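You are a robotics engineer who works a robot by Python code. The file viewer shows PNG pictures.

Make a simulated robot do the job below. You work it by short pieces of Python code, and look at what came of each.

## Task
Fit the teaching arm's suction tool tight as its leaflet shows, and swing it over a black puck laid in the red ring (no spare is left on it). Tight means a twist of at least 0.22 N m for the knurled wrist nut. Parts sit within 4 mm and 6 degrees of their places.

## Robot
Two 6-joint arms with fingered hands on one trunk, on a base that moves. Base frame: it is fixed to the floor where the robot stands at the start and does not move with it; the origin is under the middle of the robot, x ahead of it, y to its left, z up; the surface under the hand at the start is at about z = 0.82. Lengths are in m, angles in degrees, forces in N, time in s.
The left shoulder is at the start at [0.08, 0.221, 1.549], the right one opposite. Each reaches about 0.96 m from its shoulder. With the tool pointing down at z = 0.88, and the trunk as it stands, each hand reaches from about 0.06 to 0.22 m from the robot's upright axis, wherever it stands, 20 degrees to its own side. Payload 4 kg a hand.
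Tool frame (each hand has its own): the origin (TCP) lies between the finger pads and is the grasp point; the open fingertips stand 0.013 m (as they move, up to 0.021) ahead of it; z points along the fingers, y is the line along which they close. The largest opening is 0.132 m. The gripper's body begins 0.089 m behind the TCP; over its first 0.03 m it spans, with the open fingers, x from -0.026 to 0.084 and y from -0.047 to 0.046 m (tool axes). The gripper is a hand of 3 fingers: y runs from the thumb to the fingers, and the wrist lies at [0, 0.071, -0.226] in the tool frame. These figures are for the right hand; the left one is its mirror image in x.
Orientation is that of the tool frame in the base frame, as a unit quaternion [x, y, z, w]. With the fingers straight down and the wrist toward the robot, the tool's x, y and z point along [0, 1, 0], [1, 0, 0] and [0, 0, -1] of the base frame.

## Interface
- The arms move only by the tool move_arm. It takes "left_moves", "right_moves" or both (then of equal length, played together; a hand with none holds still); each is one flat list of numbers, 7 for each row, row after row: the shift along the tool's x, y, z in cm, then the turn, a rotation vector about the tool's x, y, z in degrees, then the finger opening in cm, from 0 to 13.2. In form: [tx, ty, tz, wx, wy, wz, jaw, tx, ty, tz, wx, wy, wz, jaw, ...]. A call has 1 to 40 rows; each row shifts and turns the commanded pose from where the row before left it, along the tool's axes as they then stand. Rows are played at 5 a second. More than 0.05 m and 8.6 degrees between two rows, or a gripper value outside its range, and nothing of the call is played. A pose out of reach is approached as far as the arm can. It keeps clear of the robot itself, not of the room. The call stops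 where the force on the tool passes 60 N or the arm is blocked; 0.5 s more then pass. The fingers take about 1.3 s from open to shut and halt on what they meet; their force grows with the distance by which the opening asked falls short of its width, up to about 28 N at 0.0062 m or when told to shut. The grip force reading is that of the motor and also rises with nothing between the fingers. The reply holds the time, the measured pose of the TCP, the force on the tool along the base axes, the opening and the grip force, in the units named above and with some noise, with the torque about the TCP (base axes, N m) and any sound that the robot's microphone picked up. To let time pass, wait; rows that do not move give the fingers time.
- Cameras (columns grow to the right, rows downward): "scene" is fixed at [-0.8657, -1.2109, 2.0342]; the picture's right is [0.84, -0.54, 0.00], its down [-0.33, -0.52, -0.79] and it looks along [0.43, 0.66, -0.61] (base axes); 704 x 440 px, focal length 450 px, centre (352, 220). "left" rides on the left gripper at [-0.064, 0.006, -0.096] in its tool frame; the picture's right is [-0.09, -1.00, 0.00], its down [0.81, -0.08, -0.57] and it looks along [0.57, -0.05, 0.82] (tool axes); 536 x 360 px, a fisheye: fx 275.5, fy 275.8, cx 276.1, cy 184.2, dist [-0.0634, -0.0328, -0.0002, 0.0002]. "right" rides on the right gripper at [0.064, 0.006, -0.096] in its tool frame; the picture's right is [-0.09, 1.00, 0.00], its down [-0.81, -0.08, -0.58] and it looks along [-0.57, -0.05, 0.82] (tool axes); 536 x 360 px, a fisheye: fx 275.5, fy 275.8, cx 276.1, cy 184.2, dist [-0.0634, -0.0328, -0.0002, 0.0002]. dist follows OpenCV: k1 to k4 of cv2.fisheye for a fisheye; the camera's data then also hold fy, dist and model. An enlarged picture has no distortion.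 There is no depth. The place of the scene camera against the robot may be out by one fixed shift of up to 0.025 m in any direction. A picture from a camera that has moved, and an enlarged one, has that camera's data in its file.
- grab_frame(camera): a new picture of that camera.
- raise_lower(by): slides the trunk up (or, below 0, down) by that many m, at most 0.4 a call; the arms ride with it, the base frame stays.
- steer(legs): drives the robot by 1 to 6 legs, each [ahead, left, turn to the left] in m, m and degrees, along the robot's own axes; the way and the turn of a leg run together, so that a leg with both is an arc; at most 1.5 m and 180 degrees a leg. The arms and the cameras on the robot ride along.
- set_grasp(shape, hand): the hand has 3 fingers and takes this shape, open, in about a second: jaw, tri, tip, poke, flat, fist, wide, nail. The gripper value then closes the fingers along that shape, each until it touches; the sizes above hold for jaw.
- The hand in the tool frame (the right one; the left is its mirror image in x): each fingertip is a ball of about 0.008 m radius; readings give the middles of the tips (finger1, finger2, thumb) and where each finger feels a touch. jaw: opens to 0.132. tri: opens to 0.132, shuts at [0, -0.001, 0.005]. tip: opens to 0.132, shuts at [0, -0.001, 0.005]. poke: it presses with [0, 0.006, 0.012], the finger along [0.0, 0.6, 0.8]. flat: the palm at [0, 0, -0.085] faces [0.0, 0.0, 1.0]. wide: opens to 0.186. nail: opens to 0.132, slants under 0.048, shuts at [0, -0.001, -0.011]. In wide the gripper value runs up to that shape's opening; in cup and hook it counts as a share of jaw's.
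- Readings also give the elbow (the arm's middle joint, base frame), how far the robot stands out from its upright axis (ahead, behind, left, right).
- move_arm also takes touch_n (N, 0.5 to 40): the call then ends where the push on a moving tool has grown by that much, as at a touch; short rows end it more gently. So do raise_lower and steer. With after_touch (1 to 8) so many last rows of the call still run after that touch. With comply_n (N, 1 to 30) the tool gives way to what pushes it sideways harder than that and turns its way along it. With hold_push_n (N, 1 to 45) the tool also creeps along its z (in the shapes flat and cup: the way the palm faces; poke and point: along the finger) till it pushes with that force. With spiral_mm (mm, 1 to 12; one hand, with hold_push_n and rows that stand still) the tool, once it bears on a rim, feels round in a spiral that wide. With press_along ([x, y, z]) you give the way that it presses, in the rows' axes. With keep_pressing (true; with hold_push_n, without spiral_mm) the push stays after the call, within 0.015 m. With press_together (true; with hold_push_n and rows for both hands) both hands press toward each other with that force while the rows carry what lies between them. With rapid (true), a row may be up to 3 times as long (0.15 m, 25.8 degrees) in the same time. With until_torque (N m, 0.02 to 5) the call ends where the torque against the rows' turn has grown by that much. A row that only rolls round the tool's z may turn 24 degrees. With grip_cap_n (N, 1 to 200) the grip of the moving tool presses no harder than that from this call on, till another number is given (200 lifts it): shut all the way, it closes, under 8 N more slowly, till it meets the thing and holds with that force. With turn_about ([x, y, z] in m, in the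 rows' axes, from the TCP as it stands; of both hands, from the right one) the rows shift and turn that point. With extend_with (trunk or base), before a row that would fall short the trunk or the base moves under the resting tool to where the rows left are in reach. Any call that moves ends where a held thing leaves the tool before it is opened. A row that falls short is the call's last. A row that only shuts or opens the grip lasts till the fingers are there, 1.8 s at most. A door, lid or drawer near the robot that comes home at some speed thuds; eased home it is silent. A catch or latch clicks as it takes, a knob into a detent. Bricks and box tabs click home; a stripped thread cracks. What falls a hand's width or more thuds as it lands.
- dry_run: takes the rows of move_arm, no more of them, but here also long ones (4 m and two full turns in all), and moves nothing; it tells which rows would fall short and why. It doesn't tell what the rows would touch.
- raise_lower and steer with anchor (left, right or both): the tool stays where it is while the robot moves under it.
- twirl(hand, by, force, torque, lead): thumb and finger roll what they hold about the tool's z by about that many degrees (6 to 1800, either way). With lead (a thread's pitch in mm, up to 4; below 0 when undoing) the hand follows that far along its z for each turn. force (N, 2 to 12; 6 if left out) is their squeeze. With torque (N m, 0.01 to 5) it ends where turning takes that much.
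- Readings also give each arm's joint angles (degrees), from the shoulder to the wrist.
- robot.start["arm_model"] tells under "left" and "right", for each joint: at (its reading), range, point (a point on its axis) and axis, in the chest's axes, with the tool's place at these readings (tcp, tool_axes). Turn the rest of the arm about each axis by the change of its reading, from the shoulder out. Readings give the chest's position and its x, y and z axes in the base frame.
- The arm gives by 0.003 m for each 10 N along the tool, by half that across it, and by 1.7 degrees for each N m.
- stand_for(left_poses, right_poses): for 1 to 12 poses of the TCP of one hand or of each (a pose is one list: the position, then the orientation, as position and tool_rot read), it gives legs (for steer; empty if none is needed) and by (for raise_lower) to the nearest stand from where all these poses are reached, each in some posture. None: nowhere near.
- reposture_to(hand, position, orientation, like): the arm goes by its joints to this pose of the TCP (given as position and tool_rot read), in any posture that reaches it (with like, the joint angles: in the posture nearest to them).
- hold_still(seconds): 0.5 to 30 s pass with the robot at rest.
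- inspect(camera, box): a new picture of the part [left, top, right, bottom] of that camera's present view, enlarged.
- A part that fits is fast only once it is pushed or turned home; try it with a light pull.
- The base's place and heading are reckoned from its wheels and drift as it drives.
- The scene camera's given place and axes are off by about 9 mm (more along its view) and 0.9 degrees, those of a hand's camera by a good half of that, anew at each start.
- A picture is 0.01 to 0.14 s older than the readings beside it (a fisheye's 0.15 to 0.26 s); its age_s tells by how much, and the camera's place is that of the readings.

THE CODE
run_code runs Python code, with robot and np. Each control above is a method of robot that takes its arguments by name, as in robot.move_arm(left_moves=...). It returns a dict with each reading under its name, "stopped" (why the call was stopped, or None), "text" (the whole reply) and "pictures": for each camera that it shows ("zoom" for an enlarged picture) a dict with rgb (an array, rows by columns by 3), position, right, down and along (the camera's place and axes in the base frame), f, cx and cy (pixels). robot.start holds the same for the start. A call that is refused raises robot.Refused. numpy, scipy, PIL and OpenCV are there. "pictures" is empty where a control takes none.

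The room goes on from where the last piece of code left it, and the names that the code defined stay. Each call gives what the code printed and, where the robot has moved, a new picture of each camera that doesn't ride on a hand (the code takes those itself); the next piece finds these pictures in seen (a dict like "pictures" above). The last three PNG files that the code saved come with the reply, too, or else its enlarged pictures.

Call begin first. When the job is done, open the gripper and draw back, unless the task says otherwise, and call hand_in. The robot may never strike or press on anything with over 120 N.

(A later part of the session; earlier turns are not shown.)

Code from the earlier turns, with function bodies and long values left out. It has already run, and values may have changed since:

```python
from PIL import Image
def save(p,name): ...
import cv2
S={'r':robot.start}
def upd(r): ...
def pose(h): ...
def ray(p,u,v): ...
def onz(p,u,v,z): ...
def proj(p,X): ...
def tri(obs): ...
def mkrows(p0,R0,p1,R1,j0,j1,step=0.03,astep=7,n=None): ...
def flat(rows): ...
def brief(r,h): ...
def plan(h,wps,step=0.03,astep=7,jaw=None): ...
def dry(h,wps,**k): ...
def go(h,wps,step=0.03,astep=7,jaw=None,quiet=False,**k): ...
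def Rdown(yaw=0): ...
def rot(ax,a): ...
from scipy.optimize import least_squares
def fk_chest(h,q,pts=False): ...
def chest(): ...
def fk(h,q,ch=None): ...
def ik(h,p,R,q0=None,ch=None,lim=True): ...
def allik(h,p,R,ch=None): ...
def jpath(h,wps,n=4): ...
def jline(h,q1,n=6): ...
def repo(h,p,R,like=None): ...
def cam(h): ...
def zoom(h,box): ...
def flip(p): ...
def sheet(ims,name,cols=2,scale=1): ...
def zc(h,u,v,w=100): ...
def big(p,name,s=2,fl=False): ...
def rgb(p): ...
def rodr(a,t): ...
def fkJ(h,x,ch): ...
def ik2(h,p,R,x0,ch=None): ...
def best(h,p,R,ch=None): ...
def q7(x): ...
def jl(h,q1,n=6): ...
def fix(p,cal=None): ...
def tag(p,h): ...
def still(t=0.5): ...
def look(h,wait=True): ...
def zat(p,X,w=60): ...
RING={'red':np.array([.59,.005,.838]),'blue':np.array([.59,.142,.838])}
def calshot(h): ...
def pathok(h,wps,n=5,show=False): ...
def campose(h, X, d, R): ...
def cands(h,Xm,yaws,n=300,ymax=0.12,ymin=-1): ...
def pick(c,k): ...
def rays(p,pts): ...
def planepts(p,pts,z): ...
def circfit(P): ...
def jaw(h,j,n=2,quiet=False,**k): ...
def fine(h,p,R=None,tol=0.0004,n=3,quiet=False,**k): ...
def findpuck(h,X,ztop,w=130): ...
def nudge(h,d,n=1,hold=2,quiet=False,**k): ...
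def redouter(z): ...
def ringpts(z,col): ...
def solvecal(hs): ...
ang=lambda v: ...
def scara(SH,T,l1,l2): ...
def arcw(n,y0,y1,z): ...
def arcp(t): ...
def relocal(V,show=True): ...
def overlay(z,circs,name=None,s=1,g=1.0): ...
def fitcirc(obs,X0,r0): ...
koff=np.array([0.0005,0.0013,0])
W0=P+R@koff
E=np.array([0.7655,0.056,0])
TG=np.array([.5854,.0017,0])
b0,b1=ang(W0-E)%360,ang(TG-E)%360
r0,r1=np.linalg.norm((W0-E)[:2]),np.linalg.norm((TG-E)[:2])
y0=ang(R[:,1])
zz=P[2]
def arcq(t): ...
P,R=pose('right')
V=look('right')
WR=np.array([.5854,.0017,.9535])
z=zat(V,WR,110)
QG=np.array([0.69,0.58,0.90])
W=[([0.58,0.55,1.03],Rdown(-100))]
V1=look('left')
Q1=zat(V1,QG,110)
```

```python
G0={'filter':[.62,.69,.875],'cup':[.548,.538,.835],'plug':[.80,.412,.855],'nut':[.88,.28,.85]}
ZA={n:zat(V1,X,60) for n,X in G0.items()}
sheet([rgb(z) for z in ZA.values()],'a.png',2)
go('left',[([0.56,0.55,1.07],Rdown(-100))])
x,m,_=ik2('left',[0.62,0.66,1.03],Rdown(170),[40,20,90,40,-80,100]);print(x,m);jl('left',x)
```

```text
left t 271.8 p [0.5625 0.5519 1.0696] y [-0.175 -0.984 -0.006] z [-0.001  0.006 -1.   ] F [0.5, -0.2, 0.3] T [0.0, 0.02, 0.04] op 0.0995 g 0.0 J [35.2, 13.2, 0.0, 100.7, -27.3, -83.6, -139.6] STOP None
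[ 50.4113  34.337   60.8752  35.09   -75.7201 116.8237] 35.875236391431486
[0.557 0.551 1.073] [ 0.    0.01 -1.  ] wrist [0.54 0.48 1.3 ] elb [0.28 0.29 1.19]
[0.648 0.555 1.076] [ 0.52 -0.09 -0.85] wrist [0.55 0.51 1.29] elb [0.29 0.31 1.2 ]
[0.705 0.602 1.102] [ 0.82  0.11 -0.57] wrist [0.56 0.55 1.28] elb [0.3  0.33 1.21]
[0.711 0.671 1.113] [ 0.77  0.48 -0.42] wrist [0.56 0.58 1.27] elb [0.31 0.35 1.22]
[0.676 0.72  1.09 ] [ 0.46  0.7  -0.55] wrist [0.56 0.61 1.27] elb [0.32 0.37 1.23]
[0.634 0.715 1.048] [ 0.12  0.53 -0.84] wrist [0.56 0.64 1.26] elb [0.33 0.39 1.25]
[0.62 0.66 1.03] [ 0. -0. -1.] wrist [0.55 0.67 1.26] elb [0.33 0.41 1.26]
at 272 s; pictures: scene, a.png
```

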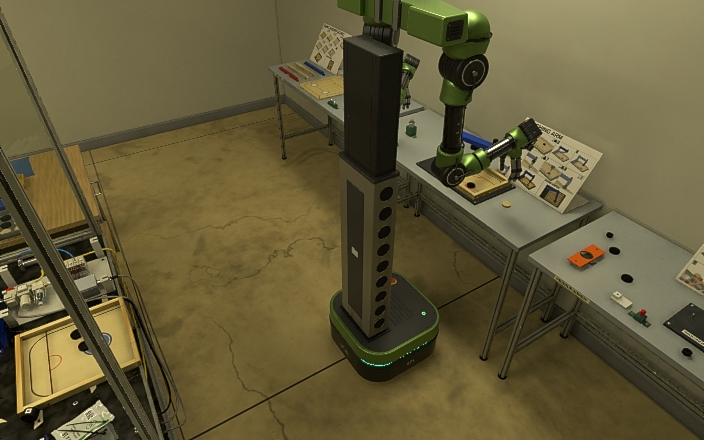

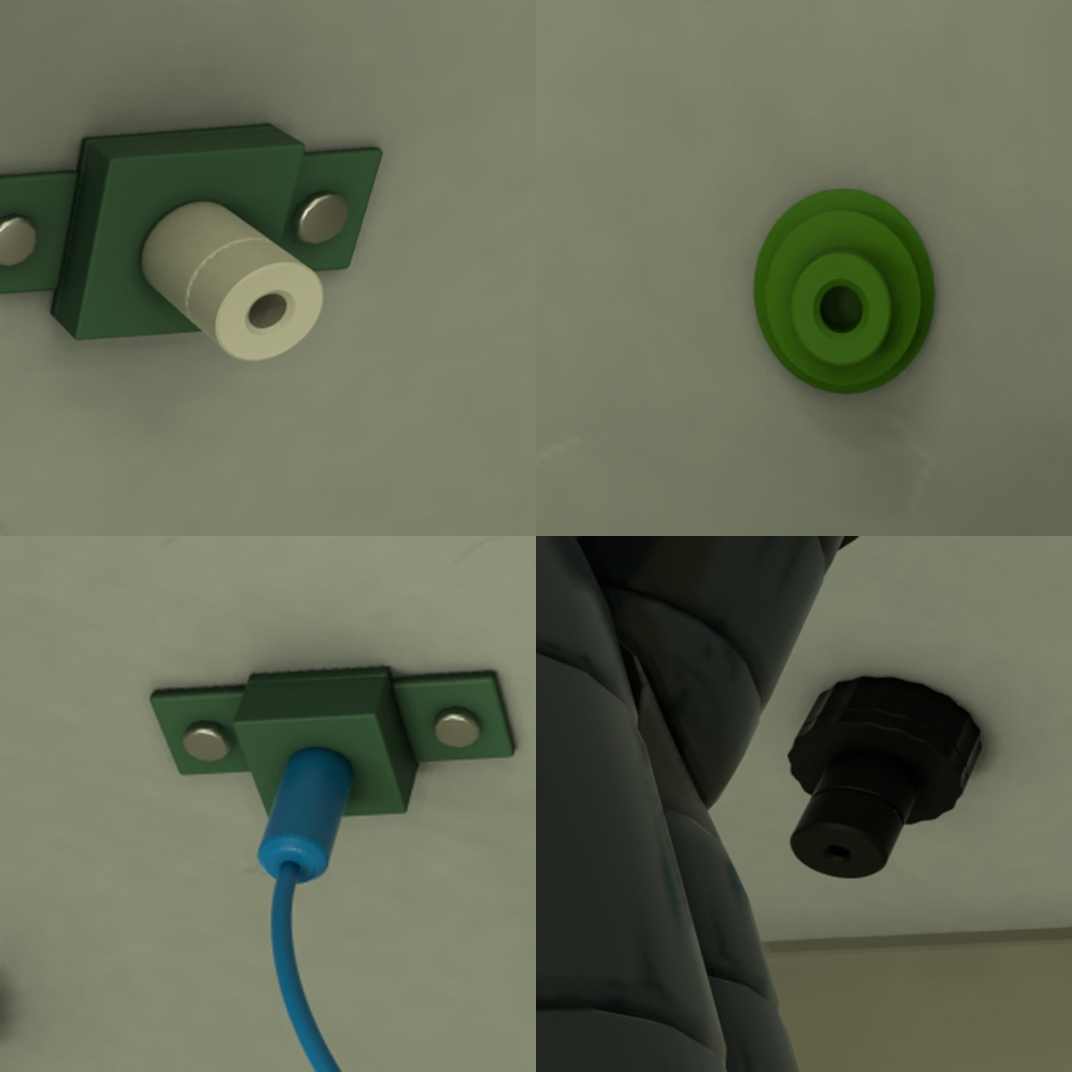

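```python
repo('left',[0.62,0.66,1.03],Rdown(170),q7(x))
W=[([0.66,0.68,0.99],Rdown(175))];print(pathok('left',W,show=True));go('left',W)
V2=look('left');big(V2,'a.png')
Q2=zat(V2,QG,90);ZB={n:zat(V2,X,60) for n,X in G0.items()}
sheet([rgb(z) for z in [Q2]+list(ZB.values())],'b.png',3)
```

```text
left t 278.0 p [0.62   0.6599 1.0292] y [-0.985  0.173  0.   ] z [ 0.  0. -1.] F [-0.3, 0.7, -0.5] T [0.01, 0.01, -0.04] op 0.0995 g 0.1 J [50.8, 33.6, 0.0, 62.7, 35.1, -76.7, 117.0] STOP None
[0.66 0.68 0.99] [ 48.  45.  36.  36. -60. 114.] 11.0 11.0 wrist [0.59 0.69 1.22] elb [0.37 0.44 1.31]
10.997814510826458
left t 279.0 p [0.658  0.6826 0.9883] y [-0.996  0.089  0.005] z [-0.006 -0.005 -1.   ] F [0.0, 0.2, 0.2] T [0.0, -0.01, 0.04] op 0.0995 g 0.1 J [49.0, 44.0, 0.0, 37.3, 36.5, -60.9, 113.6] STOP None
at 279 s; pictures: scene, a.png, b.png
```

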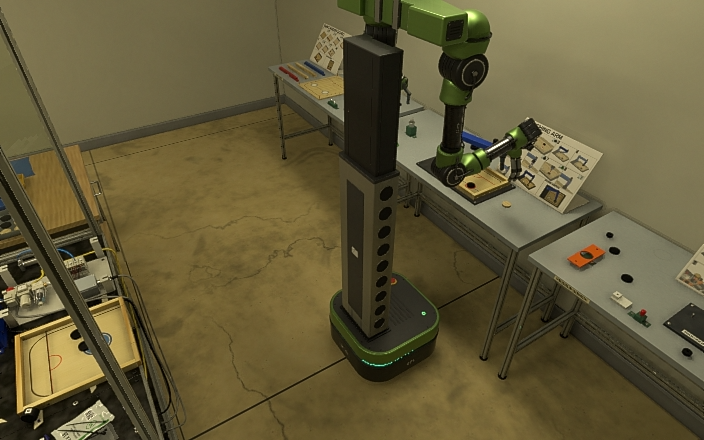

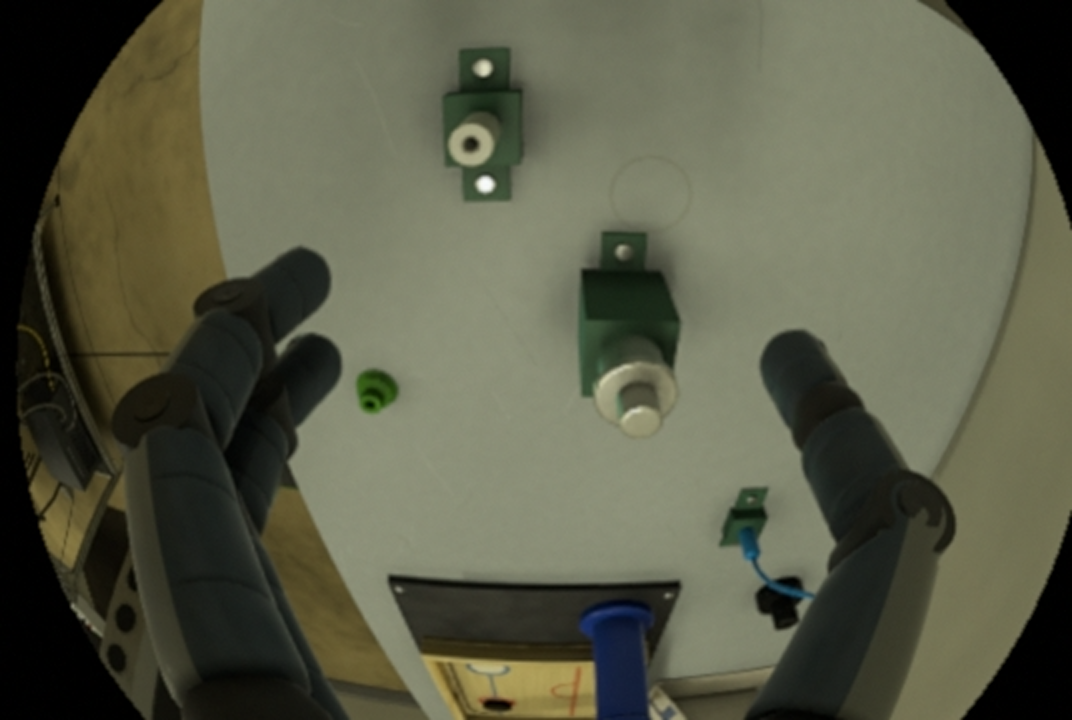

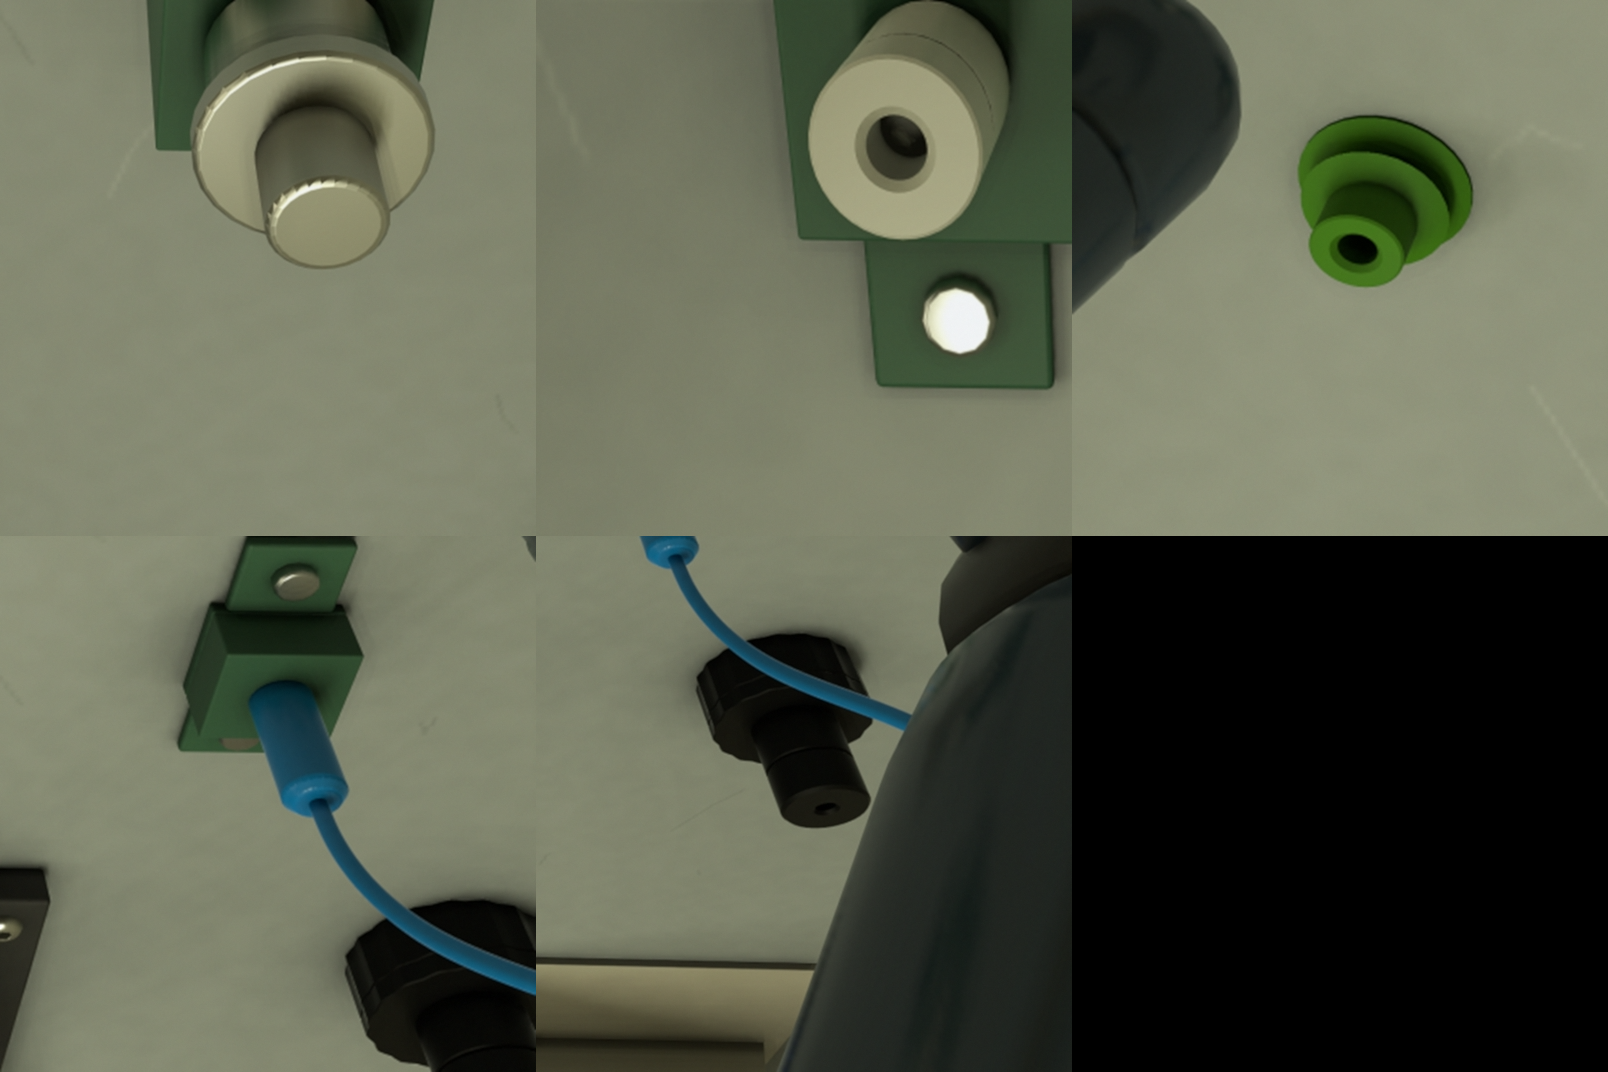

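```python
PT={}
PT['quill'],e=tri([(Q1,363,330),(Q2,327,226)]);print('quill',PT['quill'],e)
PT['filter'],e=tri([(ZA['filter'],269,312),(ZB['filter'],895-536,147)]);print('filter',PT['filter'],e)
PT['cup'],e=tri([(ZA['cup'],841-536,308),(ZB['cup'],1356-1072,251)]);print('cup',PT['cup'],e)
PT['plug'],e=tri([(ZA['plug'],290,866-536),(ZB['plug'],317,802-536)]);print('plug',PT['plug'],e)
PT['nut'],e=tri([(ZA['nut'],838-536,852-536),(ZB['nut'],826-536,807-536)]);print('nut',PT['nut'],e)
def prof(z,axis,pts):
    # for edge points on the meridian facing / sideways: closest approach of each ray to the vertical axis -> (radius, z)
    o=[]
    for u,v in pts:
        c,d=ray(z,u,v);t=((axis[:2]-c[:2])@d[:2])/(d[:2]@d[:2]);X=c+d*t;o.append((round(np.linalg.norm(X[:2]-axis[:2])*1000,1),round(X[2],4)))
    return o
def hat(z,axis,r,pts):
    # height where a ray first meets the cylinder of radius r
    o=[]
    for u,v in pts:
        c,d=ray(z,u,v);w=c[:2]-axis[:2];A=d[:2]@d[:2];B=2*w@d[:2];C=w@w-r*r;t=(-B-np.sqrt(max(0,B*B-4*A*C)))/(2*A);o.append(round((c+d*t)[2],4))
    return o
q=onz(Q1,363,330,PT['quill'][2])
print('quill',prof(Q1,q,[(323,332),(403,322),(267,280),(430,268),(272,225)]))
print('stub base',hat(Q1,q,.009,[(350,252),(359,298)]),'flange',hat(Q1,q,.019,[(343,216),(341,204)]),'body',hat(Q1,q,.015,[(331,164)]))
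f=onz(ZA['filter'],269,312,PT['filter'][2]);print('filter',prof(ZA['filter'],f,[(228,352),(311,272),(255,327)]),hat(ZA['filter'],f,.008,[(165,215),(215,258)]))
c=onz(ZB['cup'],1356-1072,251,PT['cup'][2]);print('cup',prof(ZB['cup'],c,[(1310-1072,238),(1403-1072,264),(1303-1072,182),(1447-1072,225),(1299-1072,162),(1471-1072,205)]))
print(circfit(planepts(ZA['cup'],[(754-536,290),(842-536,189),(935-536,290),(846-536,394)],.822)*1000),circfit(planepts(ZA['cup'],[(791-536,308),(840-536,252),(890-536,308),(842-536,364)],PT['cup'][2])*1000),circfit(planepts(ZA['cup'],[(820-536,309),(841-536,286),(863-536,309),(841-536,333)],PT['cup'][2]-.001)*1000))
p_=onz(ZA['plug'],290,866-536,PT['plug'][2]);print('plug',prof(ZA['plug'],p_,[(258,850-536),(328,865-536)]),hat(ZA['plug'],p_,.007,[(322,747-536)]))
n_=onz(ZA['nut'],838-536,852-536,PT['nut'][2]);print('nut',prof(ZA['nut'],n_,[(791-536,838-536),(886-536,860-536),(789-536,752-536),(962-536,790-536),(982-536,745-536)]))
```

```text
quill [0.6971 0.6018 0.9169] [0.0, 0.0]
filter [0.6276 0.702  0.8662] [0.2, 0.2]
cup [0.5494 0.5423 0.838 ] [0.0, 0.0]
plug [0.816  0.4098 0.8604] [0.7, 0.7]
nut [0.8957 0.2795 0.8653] [1.1, 1.1]
quill [(np.float64(8.5), np.float64(0.9149)), (np.float64(8.7), np.float64(0.9178)), (np.float64(18.5), np.float64(0.8945)), (np.float64(17.8), np.float64(0.9041)), (np.float64(14.9), np.float64(0.8734))]
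stub base [np.float64(0.9006), np.float64(0.9166)] flange [np.float64(0.9002), np.float64(0.8957)] body [np.float64(0.8739)]
filter [(np.float64(8.8), np.float64(0.867)), (np.float64(8.7), np.float64(0.8667)), (np.float64(3.1), np.float64(0.8666))] [np.float64(0.8318), np.float64(0.8543)]
cup [(np.float64(7.2), np.float64(0.8392)), (np.float64(7.5), np.float64(0.8372)), (np.float64(12.0), np.float64(0.8282)), (np.float64(11.6), np.float64(0.8252)), (np.float64(13.9), np.float64(0.8244)), (np.float64(14.1), np.float64(0.8187))]
(array([549.803 , 542.1791]), np.float64(14.150100104332834), np.float64(0.023809157396615762)) (array([549.5994, 542.1549]), np.float64(7.377379912699494), np.float64(0.025979405417280613)) (array([549.8395, 542.242 ]), np.float64(3.163943900051574), np.float64(0.04224672522381844))
plug [(np.float64(6.9), np.float64(0.8586)), (np.float64(7.1), np.float64(0.8582))] [np.float64(0.8348)]
nut [(np.float64(13.8), np.float64(0.8655)), (np.float64(13.6), np.float64(0.8637)), (np.float64(26.0), np.float64(0.8406)), (np.float64(25.9), np.float64(0.8354)), (np.float64(26.1), np.float64(0.8182))]
at 279 s; pictures: none, as the robot has not moved
```

```python
go('left',[([0.66,0.62,1.07],Rdown(170))])
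r=upd(robot.raise_lower(by=-0.08));print(r['chest position'],r['left_position'],r['right_position'])
jaw('left',4.5)
Q=PT['quill']
W=[(Q+[0,0,0.035],Rdown(165)),(Q+[0,0,-0.003],None),(Q+[0,0,0.09],None)];print(pathok('left',W,show=True))
fine('left',Q+[0,0,0.035],Rdown(165))
V=look('left');z=zat(V,Q,110);overlay(z,[(Q,.0086),(Q-[0,0,.017],.018)],'a.png',1.5)
```

```text
left t 280.9 p [0.6613 0.6164 1.0716] y [-0.985  0.173 -0.002] z [ 0.003  0.005 -1.   ] F [1.1, 0.0, 0.3] T [-0.01, -0.01, -0.02] op 0.0995 g 0.1 J [44.9, 32.8, 0.0, 70.9, 32.2, -79.3, 126.0] STOP None
[0.1018, 0.0009, 1.4699] [0.6603, 0.6174, 0.9916] [0.5318, -0.2187, 0.9611]
left jaw 4.5 op 0.0453 g 0.0 tips [[-0.0124, 0.0301, 0.0057], [0.0119, 0.0296, 0.0052], [0.0002, -0.031, 0.0036]] F [0.2, -0.5, -0.2] None
[0.697 0.602 0.952] [ 42.  38.  55.  34. -72. 119.] 30.4 30.4 wrist [0.63 0.62 1.18] elb [0.37 0.39 1.2 ]
[0.697 0.602 0.914] [ 42.  39.  47.  36. -66. 114.] 22.1 22.1 wrist [0.63 0.62 1.14] elb [0.38 0.4  1.2 ]
[0.697 0.602 1.007] [ 42.  38.  64.  33. -79. 124.] 35.7 22.1 wrist [0.63 0.62 1.23] elb [0.37 0.39 1.2 ]
22.091015035967757
left t 288.2 p [0.6991 0.6023 0.9521] y [-0.965  0.263  0.002] z [-0.001  0.002 -1.   ] F [0.1, 0.0, -0.8] T [-0.01, 0.02, 0.03] op 0.046 g 0.1 J [41.7, 37.1, 0.0, 57.0, 34.3, -72.7, 118.9] STOP None
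at 289 s; pictures: scene, a.png
```

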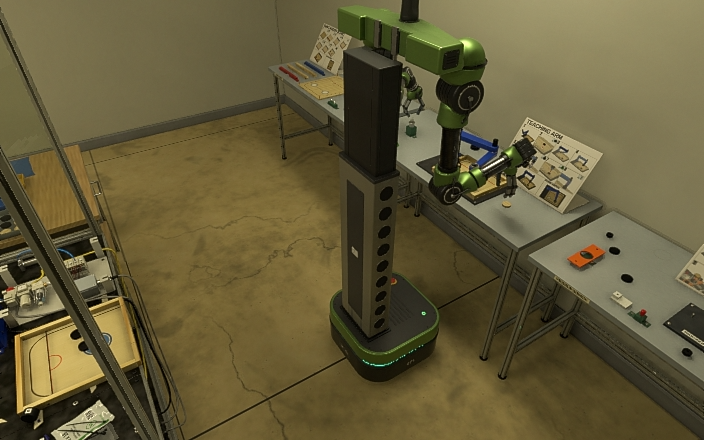

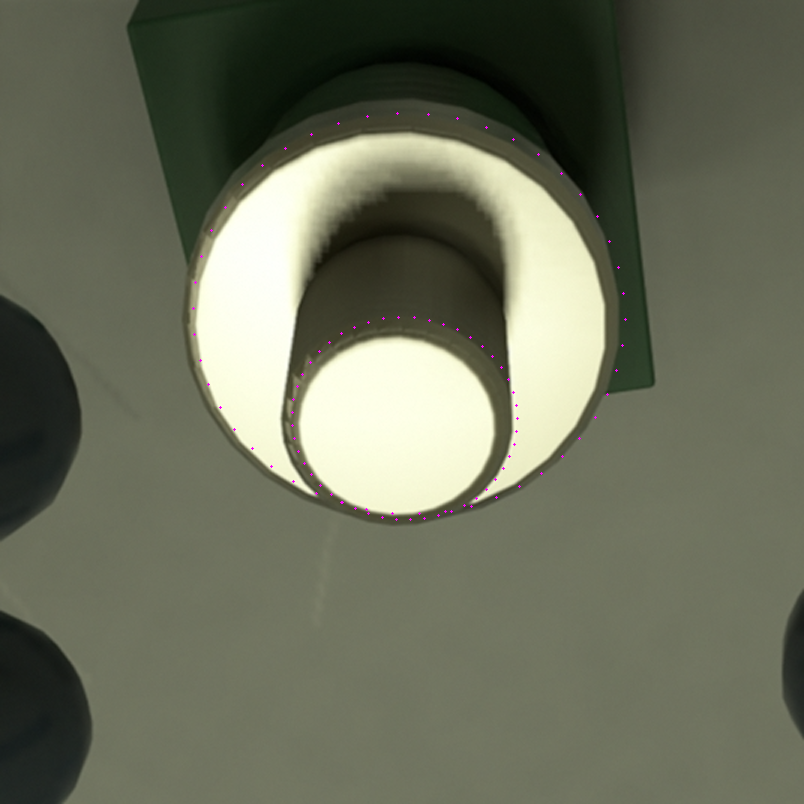

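```python
def pm(h='left'): 
    P,R=pose(h);return (P*1000).round(1),np.degrees(R[:2,2]).round(2)
for i in range(3): still(1);print('still',pm())
cum=np.zeros(3);P0=pose('left')[0]*1000
for d in [(-1,0,0)]*3+[(1,0,0)]*4+[(-1,0,0)]*2+[(0,1,0)]*2+[(0,-1,0)]*3+[(0,0,0)]*2+[(0,0,-1)]*3:
    nudge('left',d,quiet=True);cum+=d;a=pose('left')[0]*1000-P0;still(0.5);print(d,'cmd',cum,'meas',a.round(1),(pose('left')[0]*1000-P0).round(1),pm()[1])
```

```text
still (array([699.1, 602.3, 952.1]), array([-0.07,  0.09]))
still (array([699.1, 602.3, 952.1]), array([-0.07,  0.09]))
still (array([699.1, 602.3, 952.1]), array([-0.07,  0.09]))
(-1, 0, 0) cmd [-1.  0.  0.] meas [-1.9 -0.4  1.1] [-2.4 -1.5  0.6] [-0.07  0.09]
(-1, 0, 0) cmd [-2.  0.  0.] meas [-2.4 -1.   0.2] [-2.4 -1.   0.2] [-0.07  0.09]
(-1, 0, 0) cmd [-3.  0.  0.] meas [-5.1 -1.2  0.8] [-4.8 -1.2  1.2] [-0.07  0.09]
(1, 0, 0) cmd [-2.  0.  0.] meas [-3.7 -1.4  0. ] [-3.2 -1.2  0.4] [-0.07  0.09]
(1, 0, 0) cmd [-1.  0.  0.] meas [-1.7 -0.3  0.8] [-1.6 -0.3  0.7] [-0.07  0.09]
(1, 0, 0) cmd [0. 0. 0.] meas [-1.5 -0.1 -0.4] [-1.4 -0.1 -0.4] [-0.07  0.09]
(1, 0, 0) cmd [1. 0. 0.] meas [ 0.  -1.4  0.6] [ 0.  -1.3  0.6] [-0.07  0.09]
(-1, 0, 0) cmd [0. 0. 0.] meas [-1.4 -2.1  1.2] [-1.8 -2.1  0.7] [-0.07  0.09]
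(-1, 0, 0) cmd [-1.  0.  0.] meas [-2.9 -0.9  1.3] [-2.9 -0.9  1.3] [-0.07  0.09]
(0, 1, 0) cmd [-1.  1.  0.] meas [-1.   0.4  0.8] [-0.9  0.5  0.8] [-0.07  0.09]
(0, 1, 0) cmd [-1.  2.  0.] meas [-2.7  1.   0.2] [-2.7  1.   0.3] [-0.07  0.09]
(0, -1, 0) cmd [-1.  1.  0.] meas [-2.6 -0.7  0.1] [-2.7 -0.7  0. ] [-0.07  0.09]
(0, -1, 0) cmd [-1.  0.  0.] meas [-3.  -0.6  1.4] [-3.1 -0.5  1.3] [-0.07  0.09]
(0, -1, 0) cmd [-1. -1.  0.] meas [-3.1 -0.5  1.4] [-3.1 -0.5  1.3] [-0.07  0.09]
(0, 0, 0) cmd [-1. -1.  0.] meas [-3.1 -0.5  1.3] [-3.1 -0.5  1.4] [-0.07  0.09]
(0, 0, 0) cmd [-1. -1.  0.] meas [-3.1 -0.5  1.3] [-3.1 -0.5  1.3] [-0.07  0.09]
(0, 0, -1) cmd [-1. -1. -1.] meas [-3.  -1.1  1. ] [-3.1 -1.1  0.9] [-0.07  0.09]
(0, 0, -1) cmd [-1. -1. -2.] meas [-2.3 -0.4 -1.7] [-2.3 -0.4 -1.8] [-0.07  0.09]
(0, 0, -1) cmd [-1. -1. -3.] meas [-3.3 -1.9 -1.7] [-3.3 -1.9 -1.8] [-0.07  0.09]
at 315 s; pictures: scene
```

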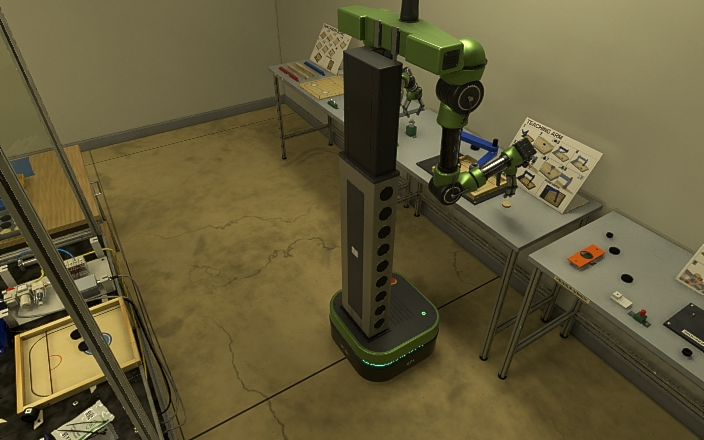

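```python
V=look('left');u,v=proj(V,Q);box=[u-55,v-55,u+55,v+55];z0=tag(zoom('left',box),'left')
def topc(zz):
    m=rgb(zz).astype(float);k=(m.min(2)>170).astype(np.uint8);n,lab,st,ce=cv2.connectedComponentsWithStats(cv2.erode(k,np.ones((3,3),np.uint8)))
    i=[j for j in range(1,n) if st[j,4]>5000];i=min(i,key=lambda j:np.hypot(*(ce[j]-[268,283])));return onz(z0,*ce[i],Q[2])*1000
c0=topc(z0);cum=np.zeros(3)
for d in [(0.5,0,0)]*3+[(-0.5,0,0)]*4+[(0,.5,0)]*3+[(0,-.5,0)]*3+[(0.5,0,0)]:
    nudge('left',d,quiet=True);cum+=d;still(0.5);print('cmd',cum,'seen',(c0-topc(zoom('left',box))).round(2))
```

```text
cmd [0.5 0.  0. ] seen [0.59 0.46 0.  ]
cmd [1. 0. 0.] seen [ 1.91 -0.01  0.  ]
cmd [1.5 0.  0. ] seen [ 2.42 -0.09  0.  ]
cmd [1. 0. 0.] seen [1.6  0.04 0.  ]
cmd [0.5 0.  0. ] seen [1.64 0.1  0.  ]
cmd [0. 0. 0.] seen [ 0.7  -0.29  0.  ]
cmd [-0.5  0.   0. ] seen [-0.18 -1.07  0.  ]
cmd [-0.5  0.5  0. ] seen [-0.07 -0.15  0.  ]
cmd [-0.5  1.   0. ] seen [0.54 0.25 0.  ]
cmd [-0.5  1.5  0. ] seen [0.09 1.8  0.  ]
cmd [-0.5  1.   0. ] seen [0.12 1.38 0.  ]
cmd [-0.5  0.5  0. ] seen [0.13 1.37 0.  ]
cmd [-0.5  0.   0. ] seen [0.13 1.4  0.  ]
cmd [0. 0. 0.] seen [0.04 0.45 0.  ]
at 332 s; pictures: scene, 518_zoom.png, 521_zoom.png, 524_zoom.png
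```

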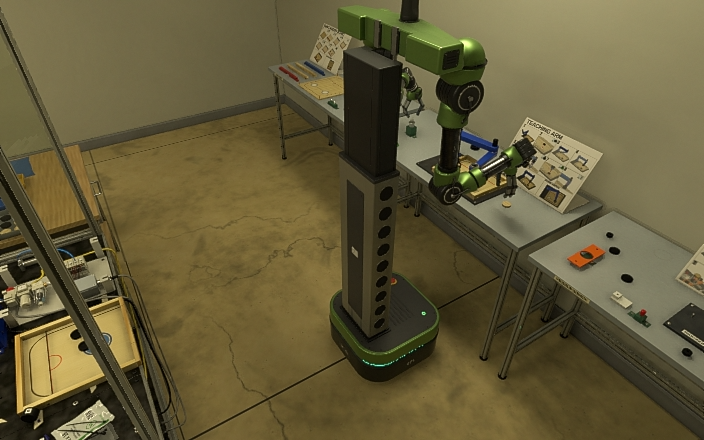

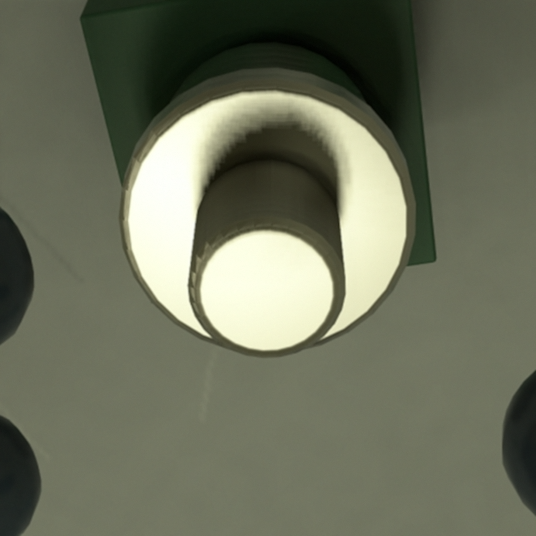

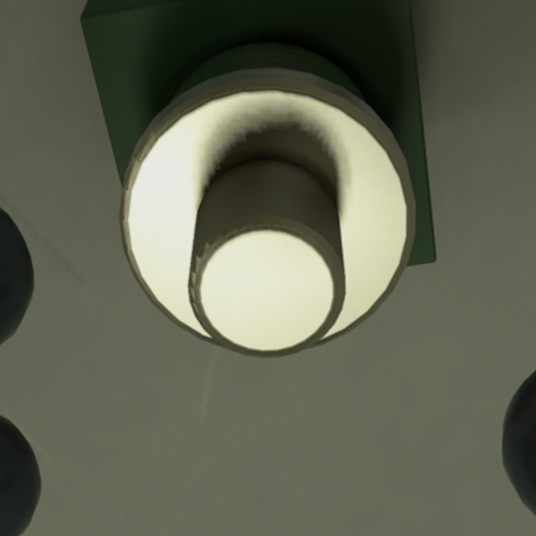

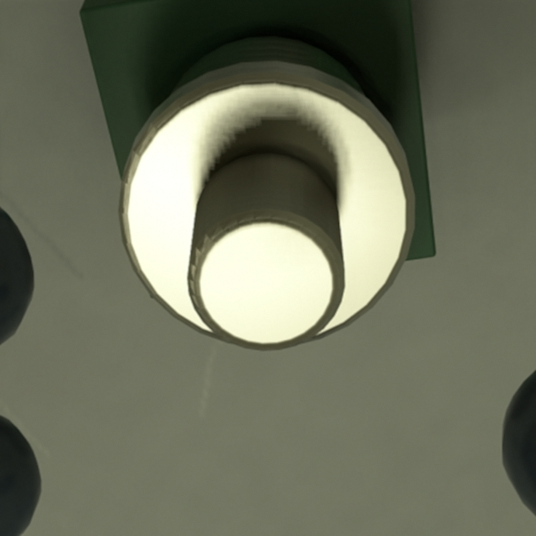

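```python
V=look('left');z=zat(V,Q,110)
m=rgb(z).astype(float);k=(m.min(2)>170).astype(np.uint8);n,lab,st,ce=cv2.connectedComponentsWithStats(cv2.erode(k,np.ones((3,3),np.uint8)))
i=min([j for j in range(1,n) if st[j,4]>5000],key=lambda j:np.hypot(*(ce[j]-[268,283])));Qm=onz(z,*ce[i],Q[2]);print(Qm)
Q=(Q+Qm)/2
P,R=pose('left');tg=np.r_[Q[:2],0.9155]-R[:,1]*0.0022
r=go('left',[(tg,Rdown(165))],step=0.006,touch_n=4)
r=still();print(tg,pose('left')[0])
r=jaw('left',0,4,grip_cap_n=20);print(r.get('left_touch'))
r=still();print(r['left_mean force'],r['left_torque'])
big(look('left'),'a.png')
```

```text
[0.697  0.6018 0.9169]
left t 334.9 p [0.7022 0.6013 0.9179] y [-0.965  0.263  0.001] z [-0.002 -0.001 -1.   ] F [-0.7, 0.6, 0.8] T [0.01, -0.01, 0.01] op 0.046 g 0.0 J [41.5, 38.3, 0.0, 48.9, 35.7, -66.9, 114.9] STOP None
[0.6992 0.6012 0.9155] [0.7025 0.6014 0.9179]
left jaw 0 op 0.011 g 16.9 tips [[-0.0116, 0.0089, 0.0041], [0.012, 0.012, 0.0047], [0.0005, -0.0124, 0.0026]] F [-1.1, 0.3, 0.3] None
[[-0.0076, 0.0064, 0.0047], [0.0081, 0.0089, 0.0057], [0.0014, -0.0072, 0.0022]]
[-0.23, -0.58, 0.03] [0.01, 0.05, 0.01]
at 339 s; pictures: scene, a.png
```

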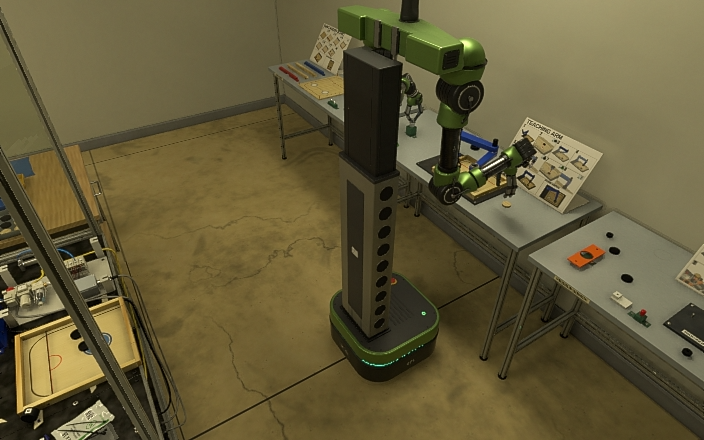

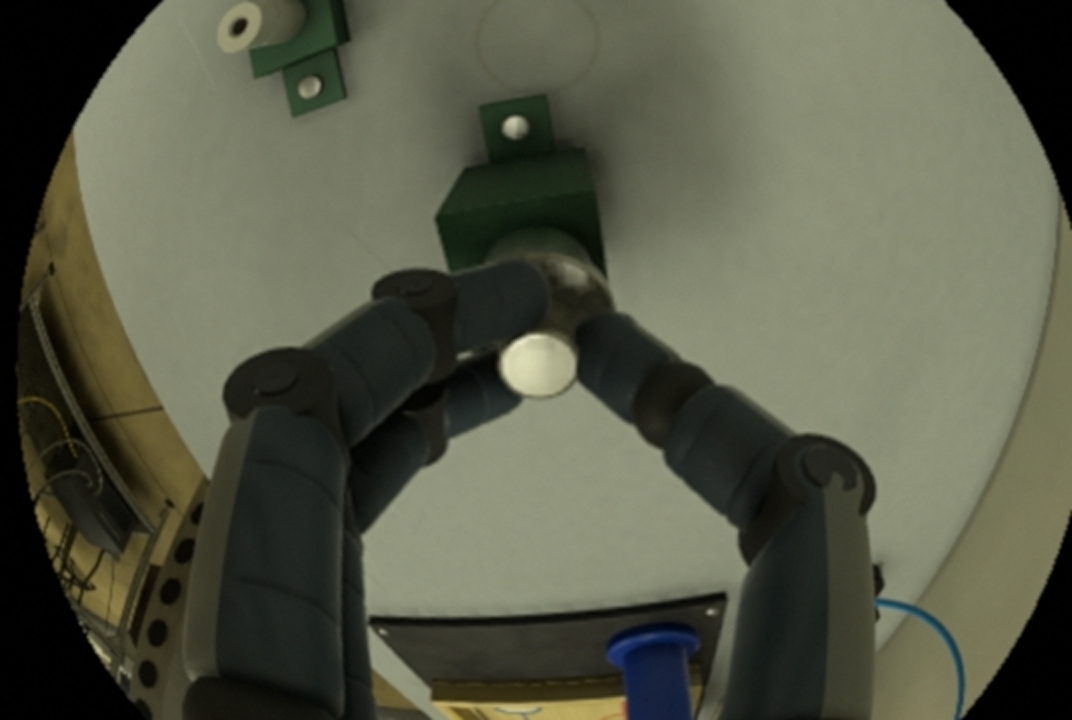

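```python
jaw('left',2.6)
nudge('left',[-0.8,0,-3.2],3,touch_n=3)
r=jaw('left',0,4,grip_cap_n=22);print(r.get('left_touch'))
r=still();print(r['left_position'],r['left_mean force'],r['left_torque'])
V=look('left');z=zat(V,Q-[0,0,.01],130);save(z,'a.png')
save(zoom('scene',[385,105,440,150]),'b.png')
```

```text
left jaw 2.6 op 0.026 g 0.1 tips [[-0.0125, 0.021, 0.0053], [0.0116, 0.0212, 0.0055], [0.0001, -0.0215, 0.0038]] F [0.2, -0.3, -0.4] None
left nudge [-0.8, 0, -3.2] -> [701.  600.9 916.3] F [0.03, 0.58, 2.86] T [0.01, 0.05, 0.0] op 0.0263 stopped in row 5 (left hand): the force on the tool changed by as much as was asked; the commanded pose now lies on the row's line, as far along as the tool got
left jaw 0 op 0.0085 g 19.1 tips [[-0.0116, 0.0032, 0.0019], [0.0117, 0.0158, 0.0047], [0.0006, -0.0096, 0.0028]] F [0.2, -0.7, 1.5] None
[[-0.0049, 0.0048, 0.0013], [0.0101, 0.0128, 0.0053], [0.0013, -0.004, 0.0027]]
[0.7007, 0.601, 0.916] [-0.2, -0.38, 1.57] [-0.04, 0.12, 0.02]
at 345 s; pictures: scene, a.png, b.png
```

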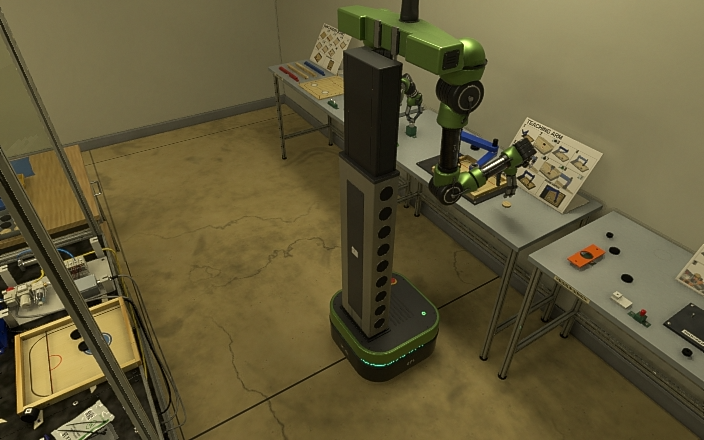

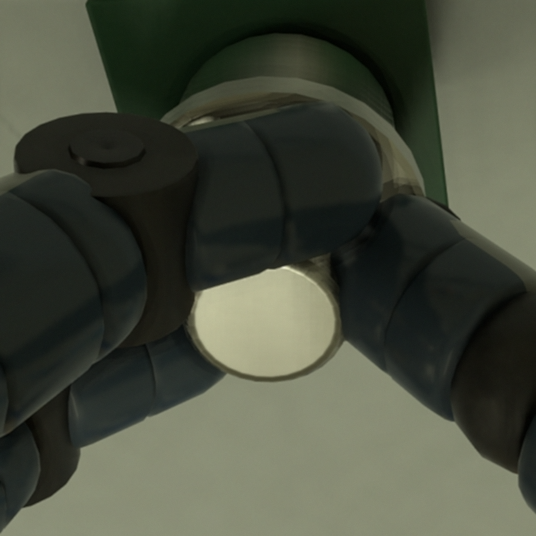

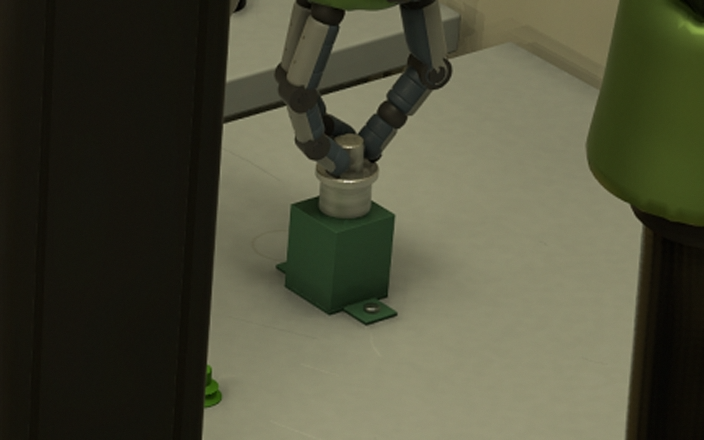

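```python
jaw('left',3.0)
nudge('left',[0,0,1.0])
def totool(z,X): return z['R'].T@(np.asarray(X)-z['P'])
def stub():
    V=look('left');z=zat(V,Q,90)
    m=rgb(z).astype(float);g=m.min(2);k=(g>0.72*np.percentile(g,99.5)).astype(np.uint8);n,lab,st,ce=cv2.connectedComponentsWithStats(cv2.morphologyEx(k,cv2.MORPH_OPEN,np.ones((7,7),np.uint8)))
    i=min([j for j in range(1,n) if st[j,4]>5000],key=lambda j:np.hypot(*(ce[j]-proj(z,Q))))
    c=max(cv2.findContours((lab==i).astype(np.uint8),cv2.RETR_EXTERNAL,cv2.CHAIN_APPROX_NONE)[0],key=len)[:,0]+.5
    for dz in (-0.004,-0.002,0,0.002):
        zz=z['P'][2]-dz;cc,r_,sd=circfit(planepts(z,c,zz)*1000);print(dz,totool(z,np.r_[cc/1000,zz])*1000,round(r_,2),round(sd,2))
    return z
z=stub();save(z,'a.png')
m=rgb(z0).astype(float);k=(m.min(2)>170).astype(np.uint8);n,lab,st,ce=cv2.connectedComponentsWithStats(cv2.morphologyEx(k,cv2.MORPH_OPEN,np.ones((7,7),np.uint8)))
i=min([j for j in range(1,n) if st[j,4]>5000],key=lambda j:np.hypot(*(ce[j]-[268,283])))
c=max(cv2.findContours((lab==i).astype(np.uint8),cv2.RETR_EXTERNAL,cv2.CHAIN_APPROX_NONE)[0],key=len)[:,0]+.5
print('earlier',circfit(planepts(z0,c,.917)*1000),z0['P'],z['P'])
```

```text
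left jaw 3.0 op 0.0313 g 0.1 tips [[-0.0121, 0.0241, 0.005], [0.0118, 0.0236, 0.0049], [-0.0001, -0.0235, 0.0037]] F [-0.6, -0.4, 0.3] None
left nudge [0, 0, 1.0] -> [701.  603.  915.4] F [0.14, -0.38, 0.12] T [0.01, -0.02, 0.0] op 0.0309 
-0.004 [-3.1862  6.8509 -3.9853] 3.98 1.39
-0.002 [-1.7504  6.9018 -1.9869] 4.07 1.42
0 [-0.3146  6.9528  0.0114] 4.16 1.45
0.002 [1.1213 7.0038 2.0098] 4.25 1.48
earlier (array([696.7751, 601.8077]), np.float64(7.369947349863469), np.float64(0.03673448611367684)) [0.6958 0.6004 0.9503] [0.7011 0.6031 0.9155]
at 348 s; pictures: scene, a.png
```

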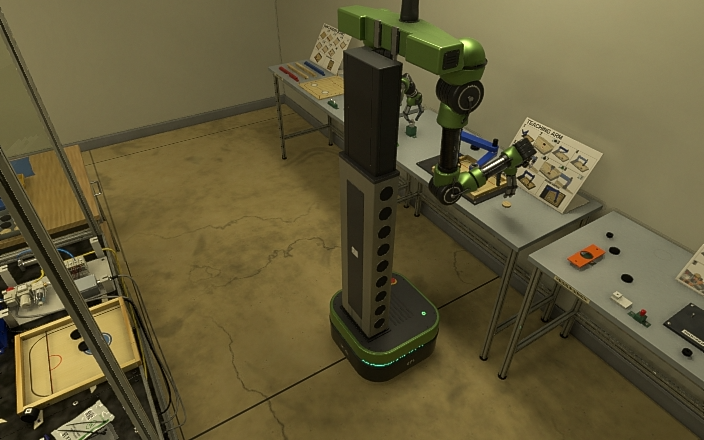

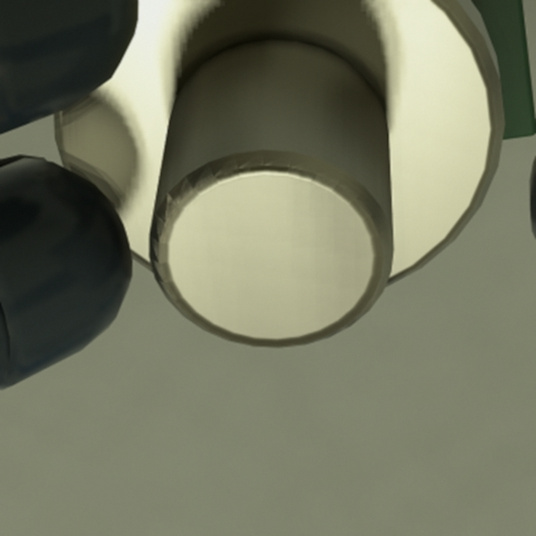

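```python
def fitr(z,pts,r,z0):
    # circle of known radius (m) in a level plane -> centre
    f=lambda v:np.linalg.norm(planepts(z,pts,v[2]/1000)[:,:2]*1000-v[:2],axis=1)-r*1000
    c=circfit(planepts(z,pts,z0)*1000)[0];s=least_squares(f,np.r_[c,z0*1000]);return s.x/1000,np.std(s.fun)
pts=[(168,255),(375,255),(270,171),(272,339),(200,193),(345,195),(197,312),(347,313)]
X,e=fitr(z,pts,.00737,.917);print(X,e,totool(z,X)*1000)
for zz in (.915,.917,.919):
    cc,r_,sd=circfit(planepts(z,pts,zz)*1000);print(zz,cc,r_,sd,totool(z,np.r_[cc/1000,zz])*1000)
V=look('left');r=S['r']
m=cv2.resize(rgb(V),None,fx=3,fy=3,interpolation=cv2.INTER_CUBIC)
zt=zat(V,V['P']+V['R']@[0,0,.005],170);m=cv2.resize(np.clip((rgb(zt)/255.)**.6*255,0,255).astype(np.uint8),None,fx=1.8,fy=1.8)
for t in r['left_fingertips']:
    Xt=V['P']+V['R']@np.array(t);u,v=proj(zt,Xt);rr=0.008/((Xt-zt['position'])@zt['along'])*zt['f']
    cv2.circle(m,(int(u*1.8),int(v*1.8)),int(rr*1.8),(255,0,0),1)
Image.fromarray(m).save('a.png')
```

```text
[0.6976 0.6039 0.9188] 0.07048573334093268 [ 0.1553  3.605  -3.2688]
0.915 [696.8753 601.1629] 7.676935391877548 0.0734265833569559 [2.9823 3.5643 0.502 ]
0.917 [697.252  602.6105] 7.514112158965574 0.07186924920371367 [ 1.4842  3.5855 -1.4961]
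0.919 [697.6287 604.0581] 7.351288926162028 0.07031191505020688 [-0.0139  3.6067 -3.4943]
at 349 s; pictures: scene, a.png
```

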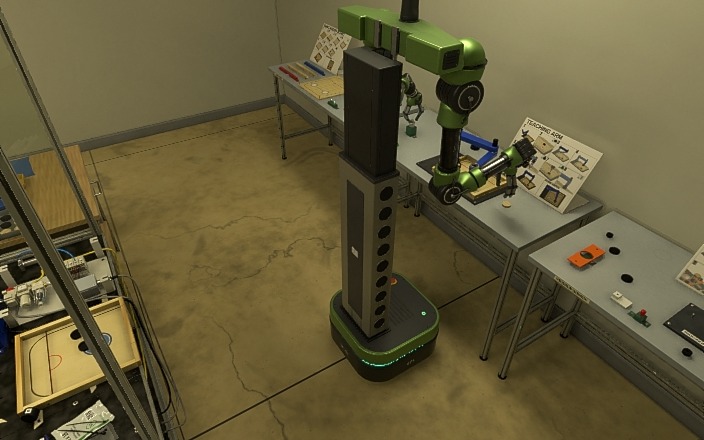

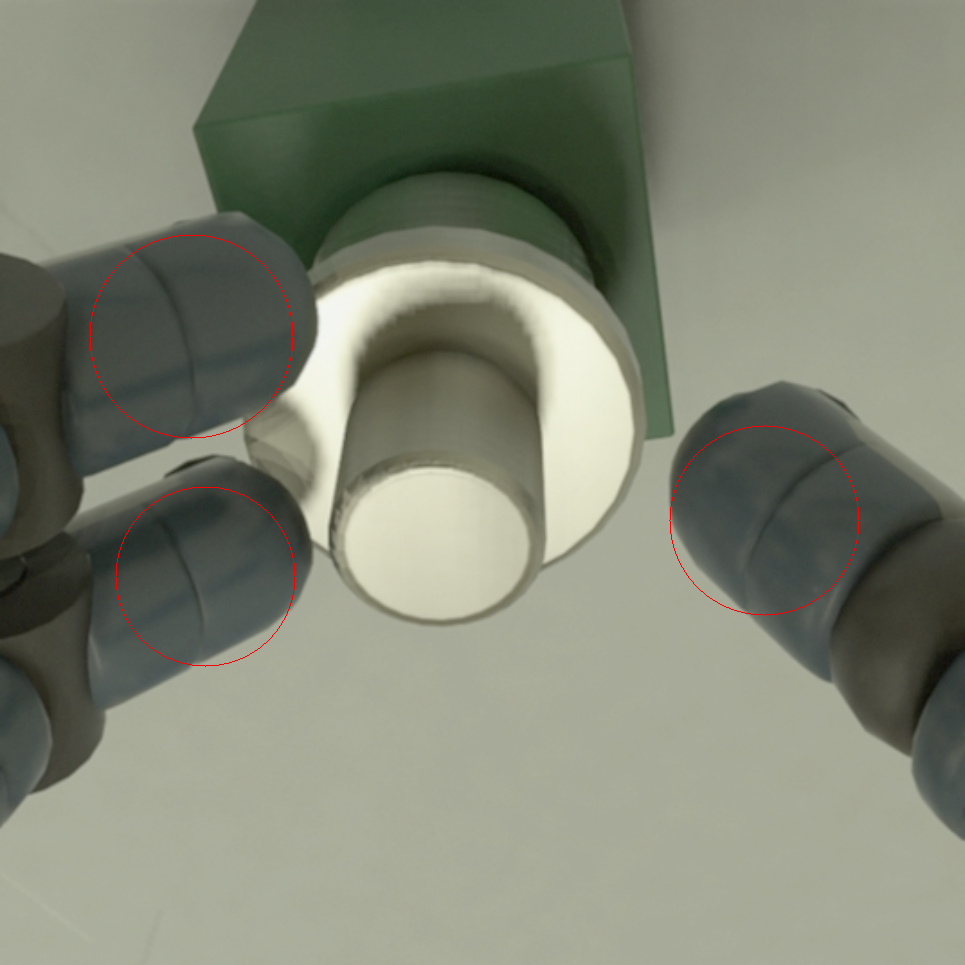

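```python
P,R=pose('left');nudge('left',R@[1.8,1.0,0])
r=jaw('left',0,4,grip_cap_n=12);print(r.get('left_touch'))
r=still();print(r['left_position'],r['left_mean force'],r['left_torque'],r['left_fingertips'],circfit(np.array(r['left_fingertips'])*1000))
V=look('left');z=zat(V,Q-[0,0,.01],130);save(z,'a.png')
```

```text
left nudge [-1.4389 -1.473  -0.0006] -> [698.7 599.7 914.9] F [-0.05, -0.25, 0.33] T [-0.01, 0.0, -0.02] op 0.0309 
left jaw 0 op 0.0133 g 8.1 tips [[-0.0131, 0.0078, 0.0043], [0.0123, 0.0176, 0.0035], [-0.0004, -0.0113, 0.0024]] F [0.1, 0.4, 0.5] None
[[-0.004, 0.0075, 0.0036], [0.0086, 0.0121, 0.003], [0.0011, -0.0043, 0.0033]]
[0.6986, 0.5996, 0.9147] [-0.22, 0.0, -0.11] [0.01, 0.0, 0.0] [[-0.0131, 0.0078, 0.0043], [0.0123, 0.0176, 0.0035], [-0.0004, -0.0113, 0.0024]] (array([2.7405, 4.5604]), np.float64(16.168344485006752), np.float64(3.552713678800501e-15))
at 353 s; pictures: scene, a.png
```

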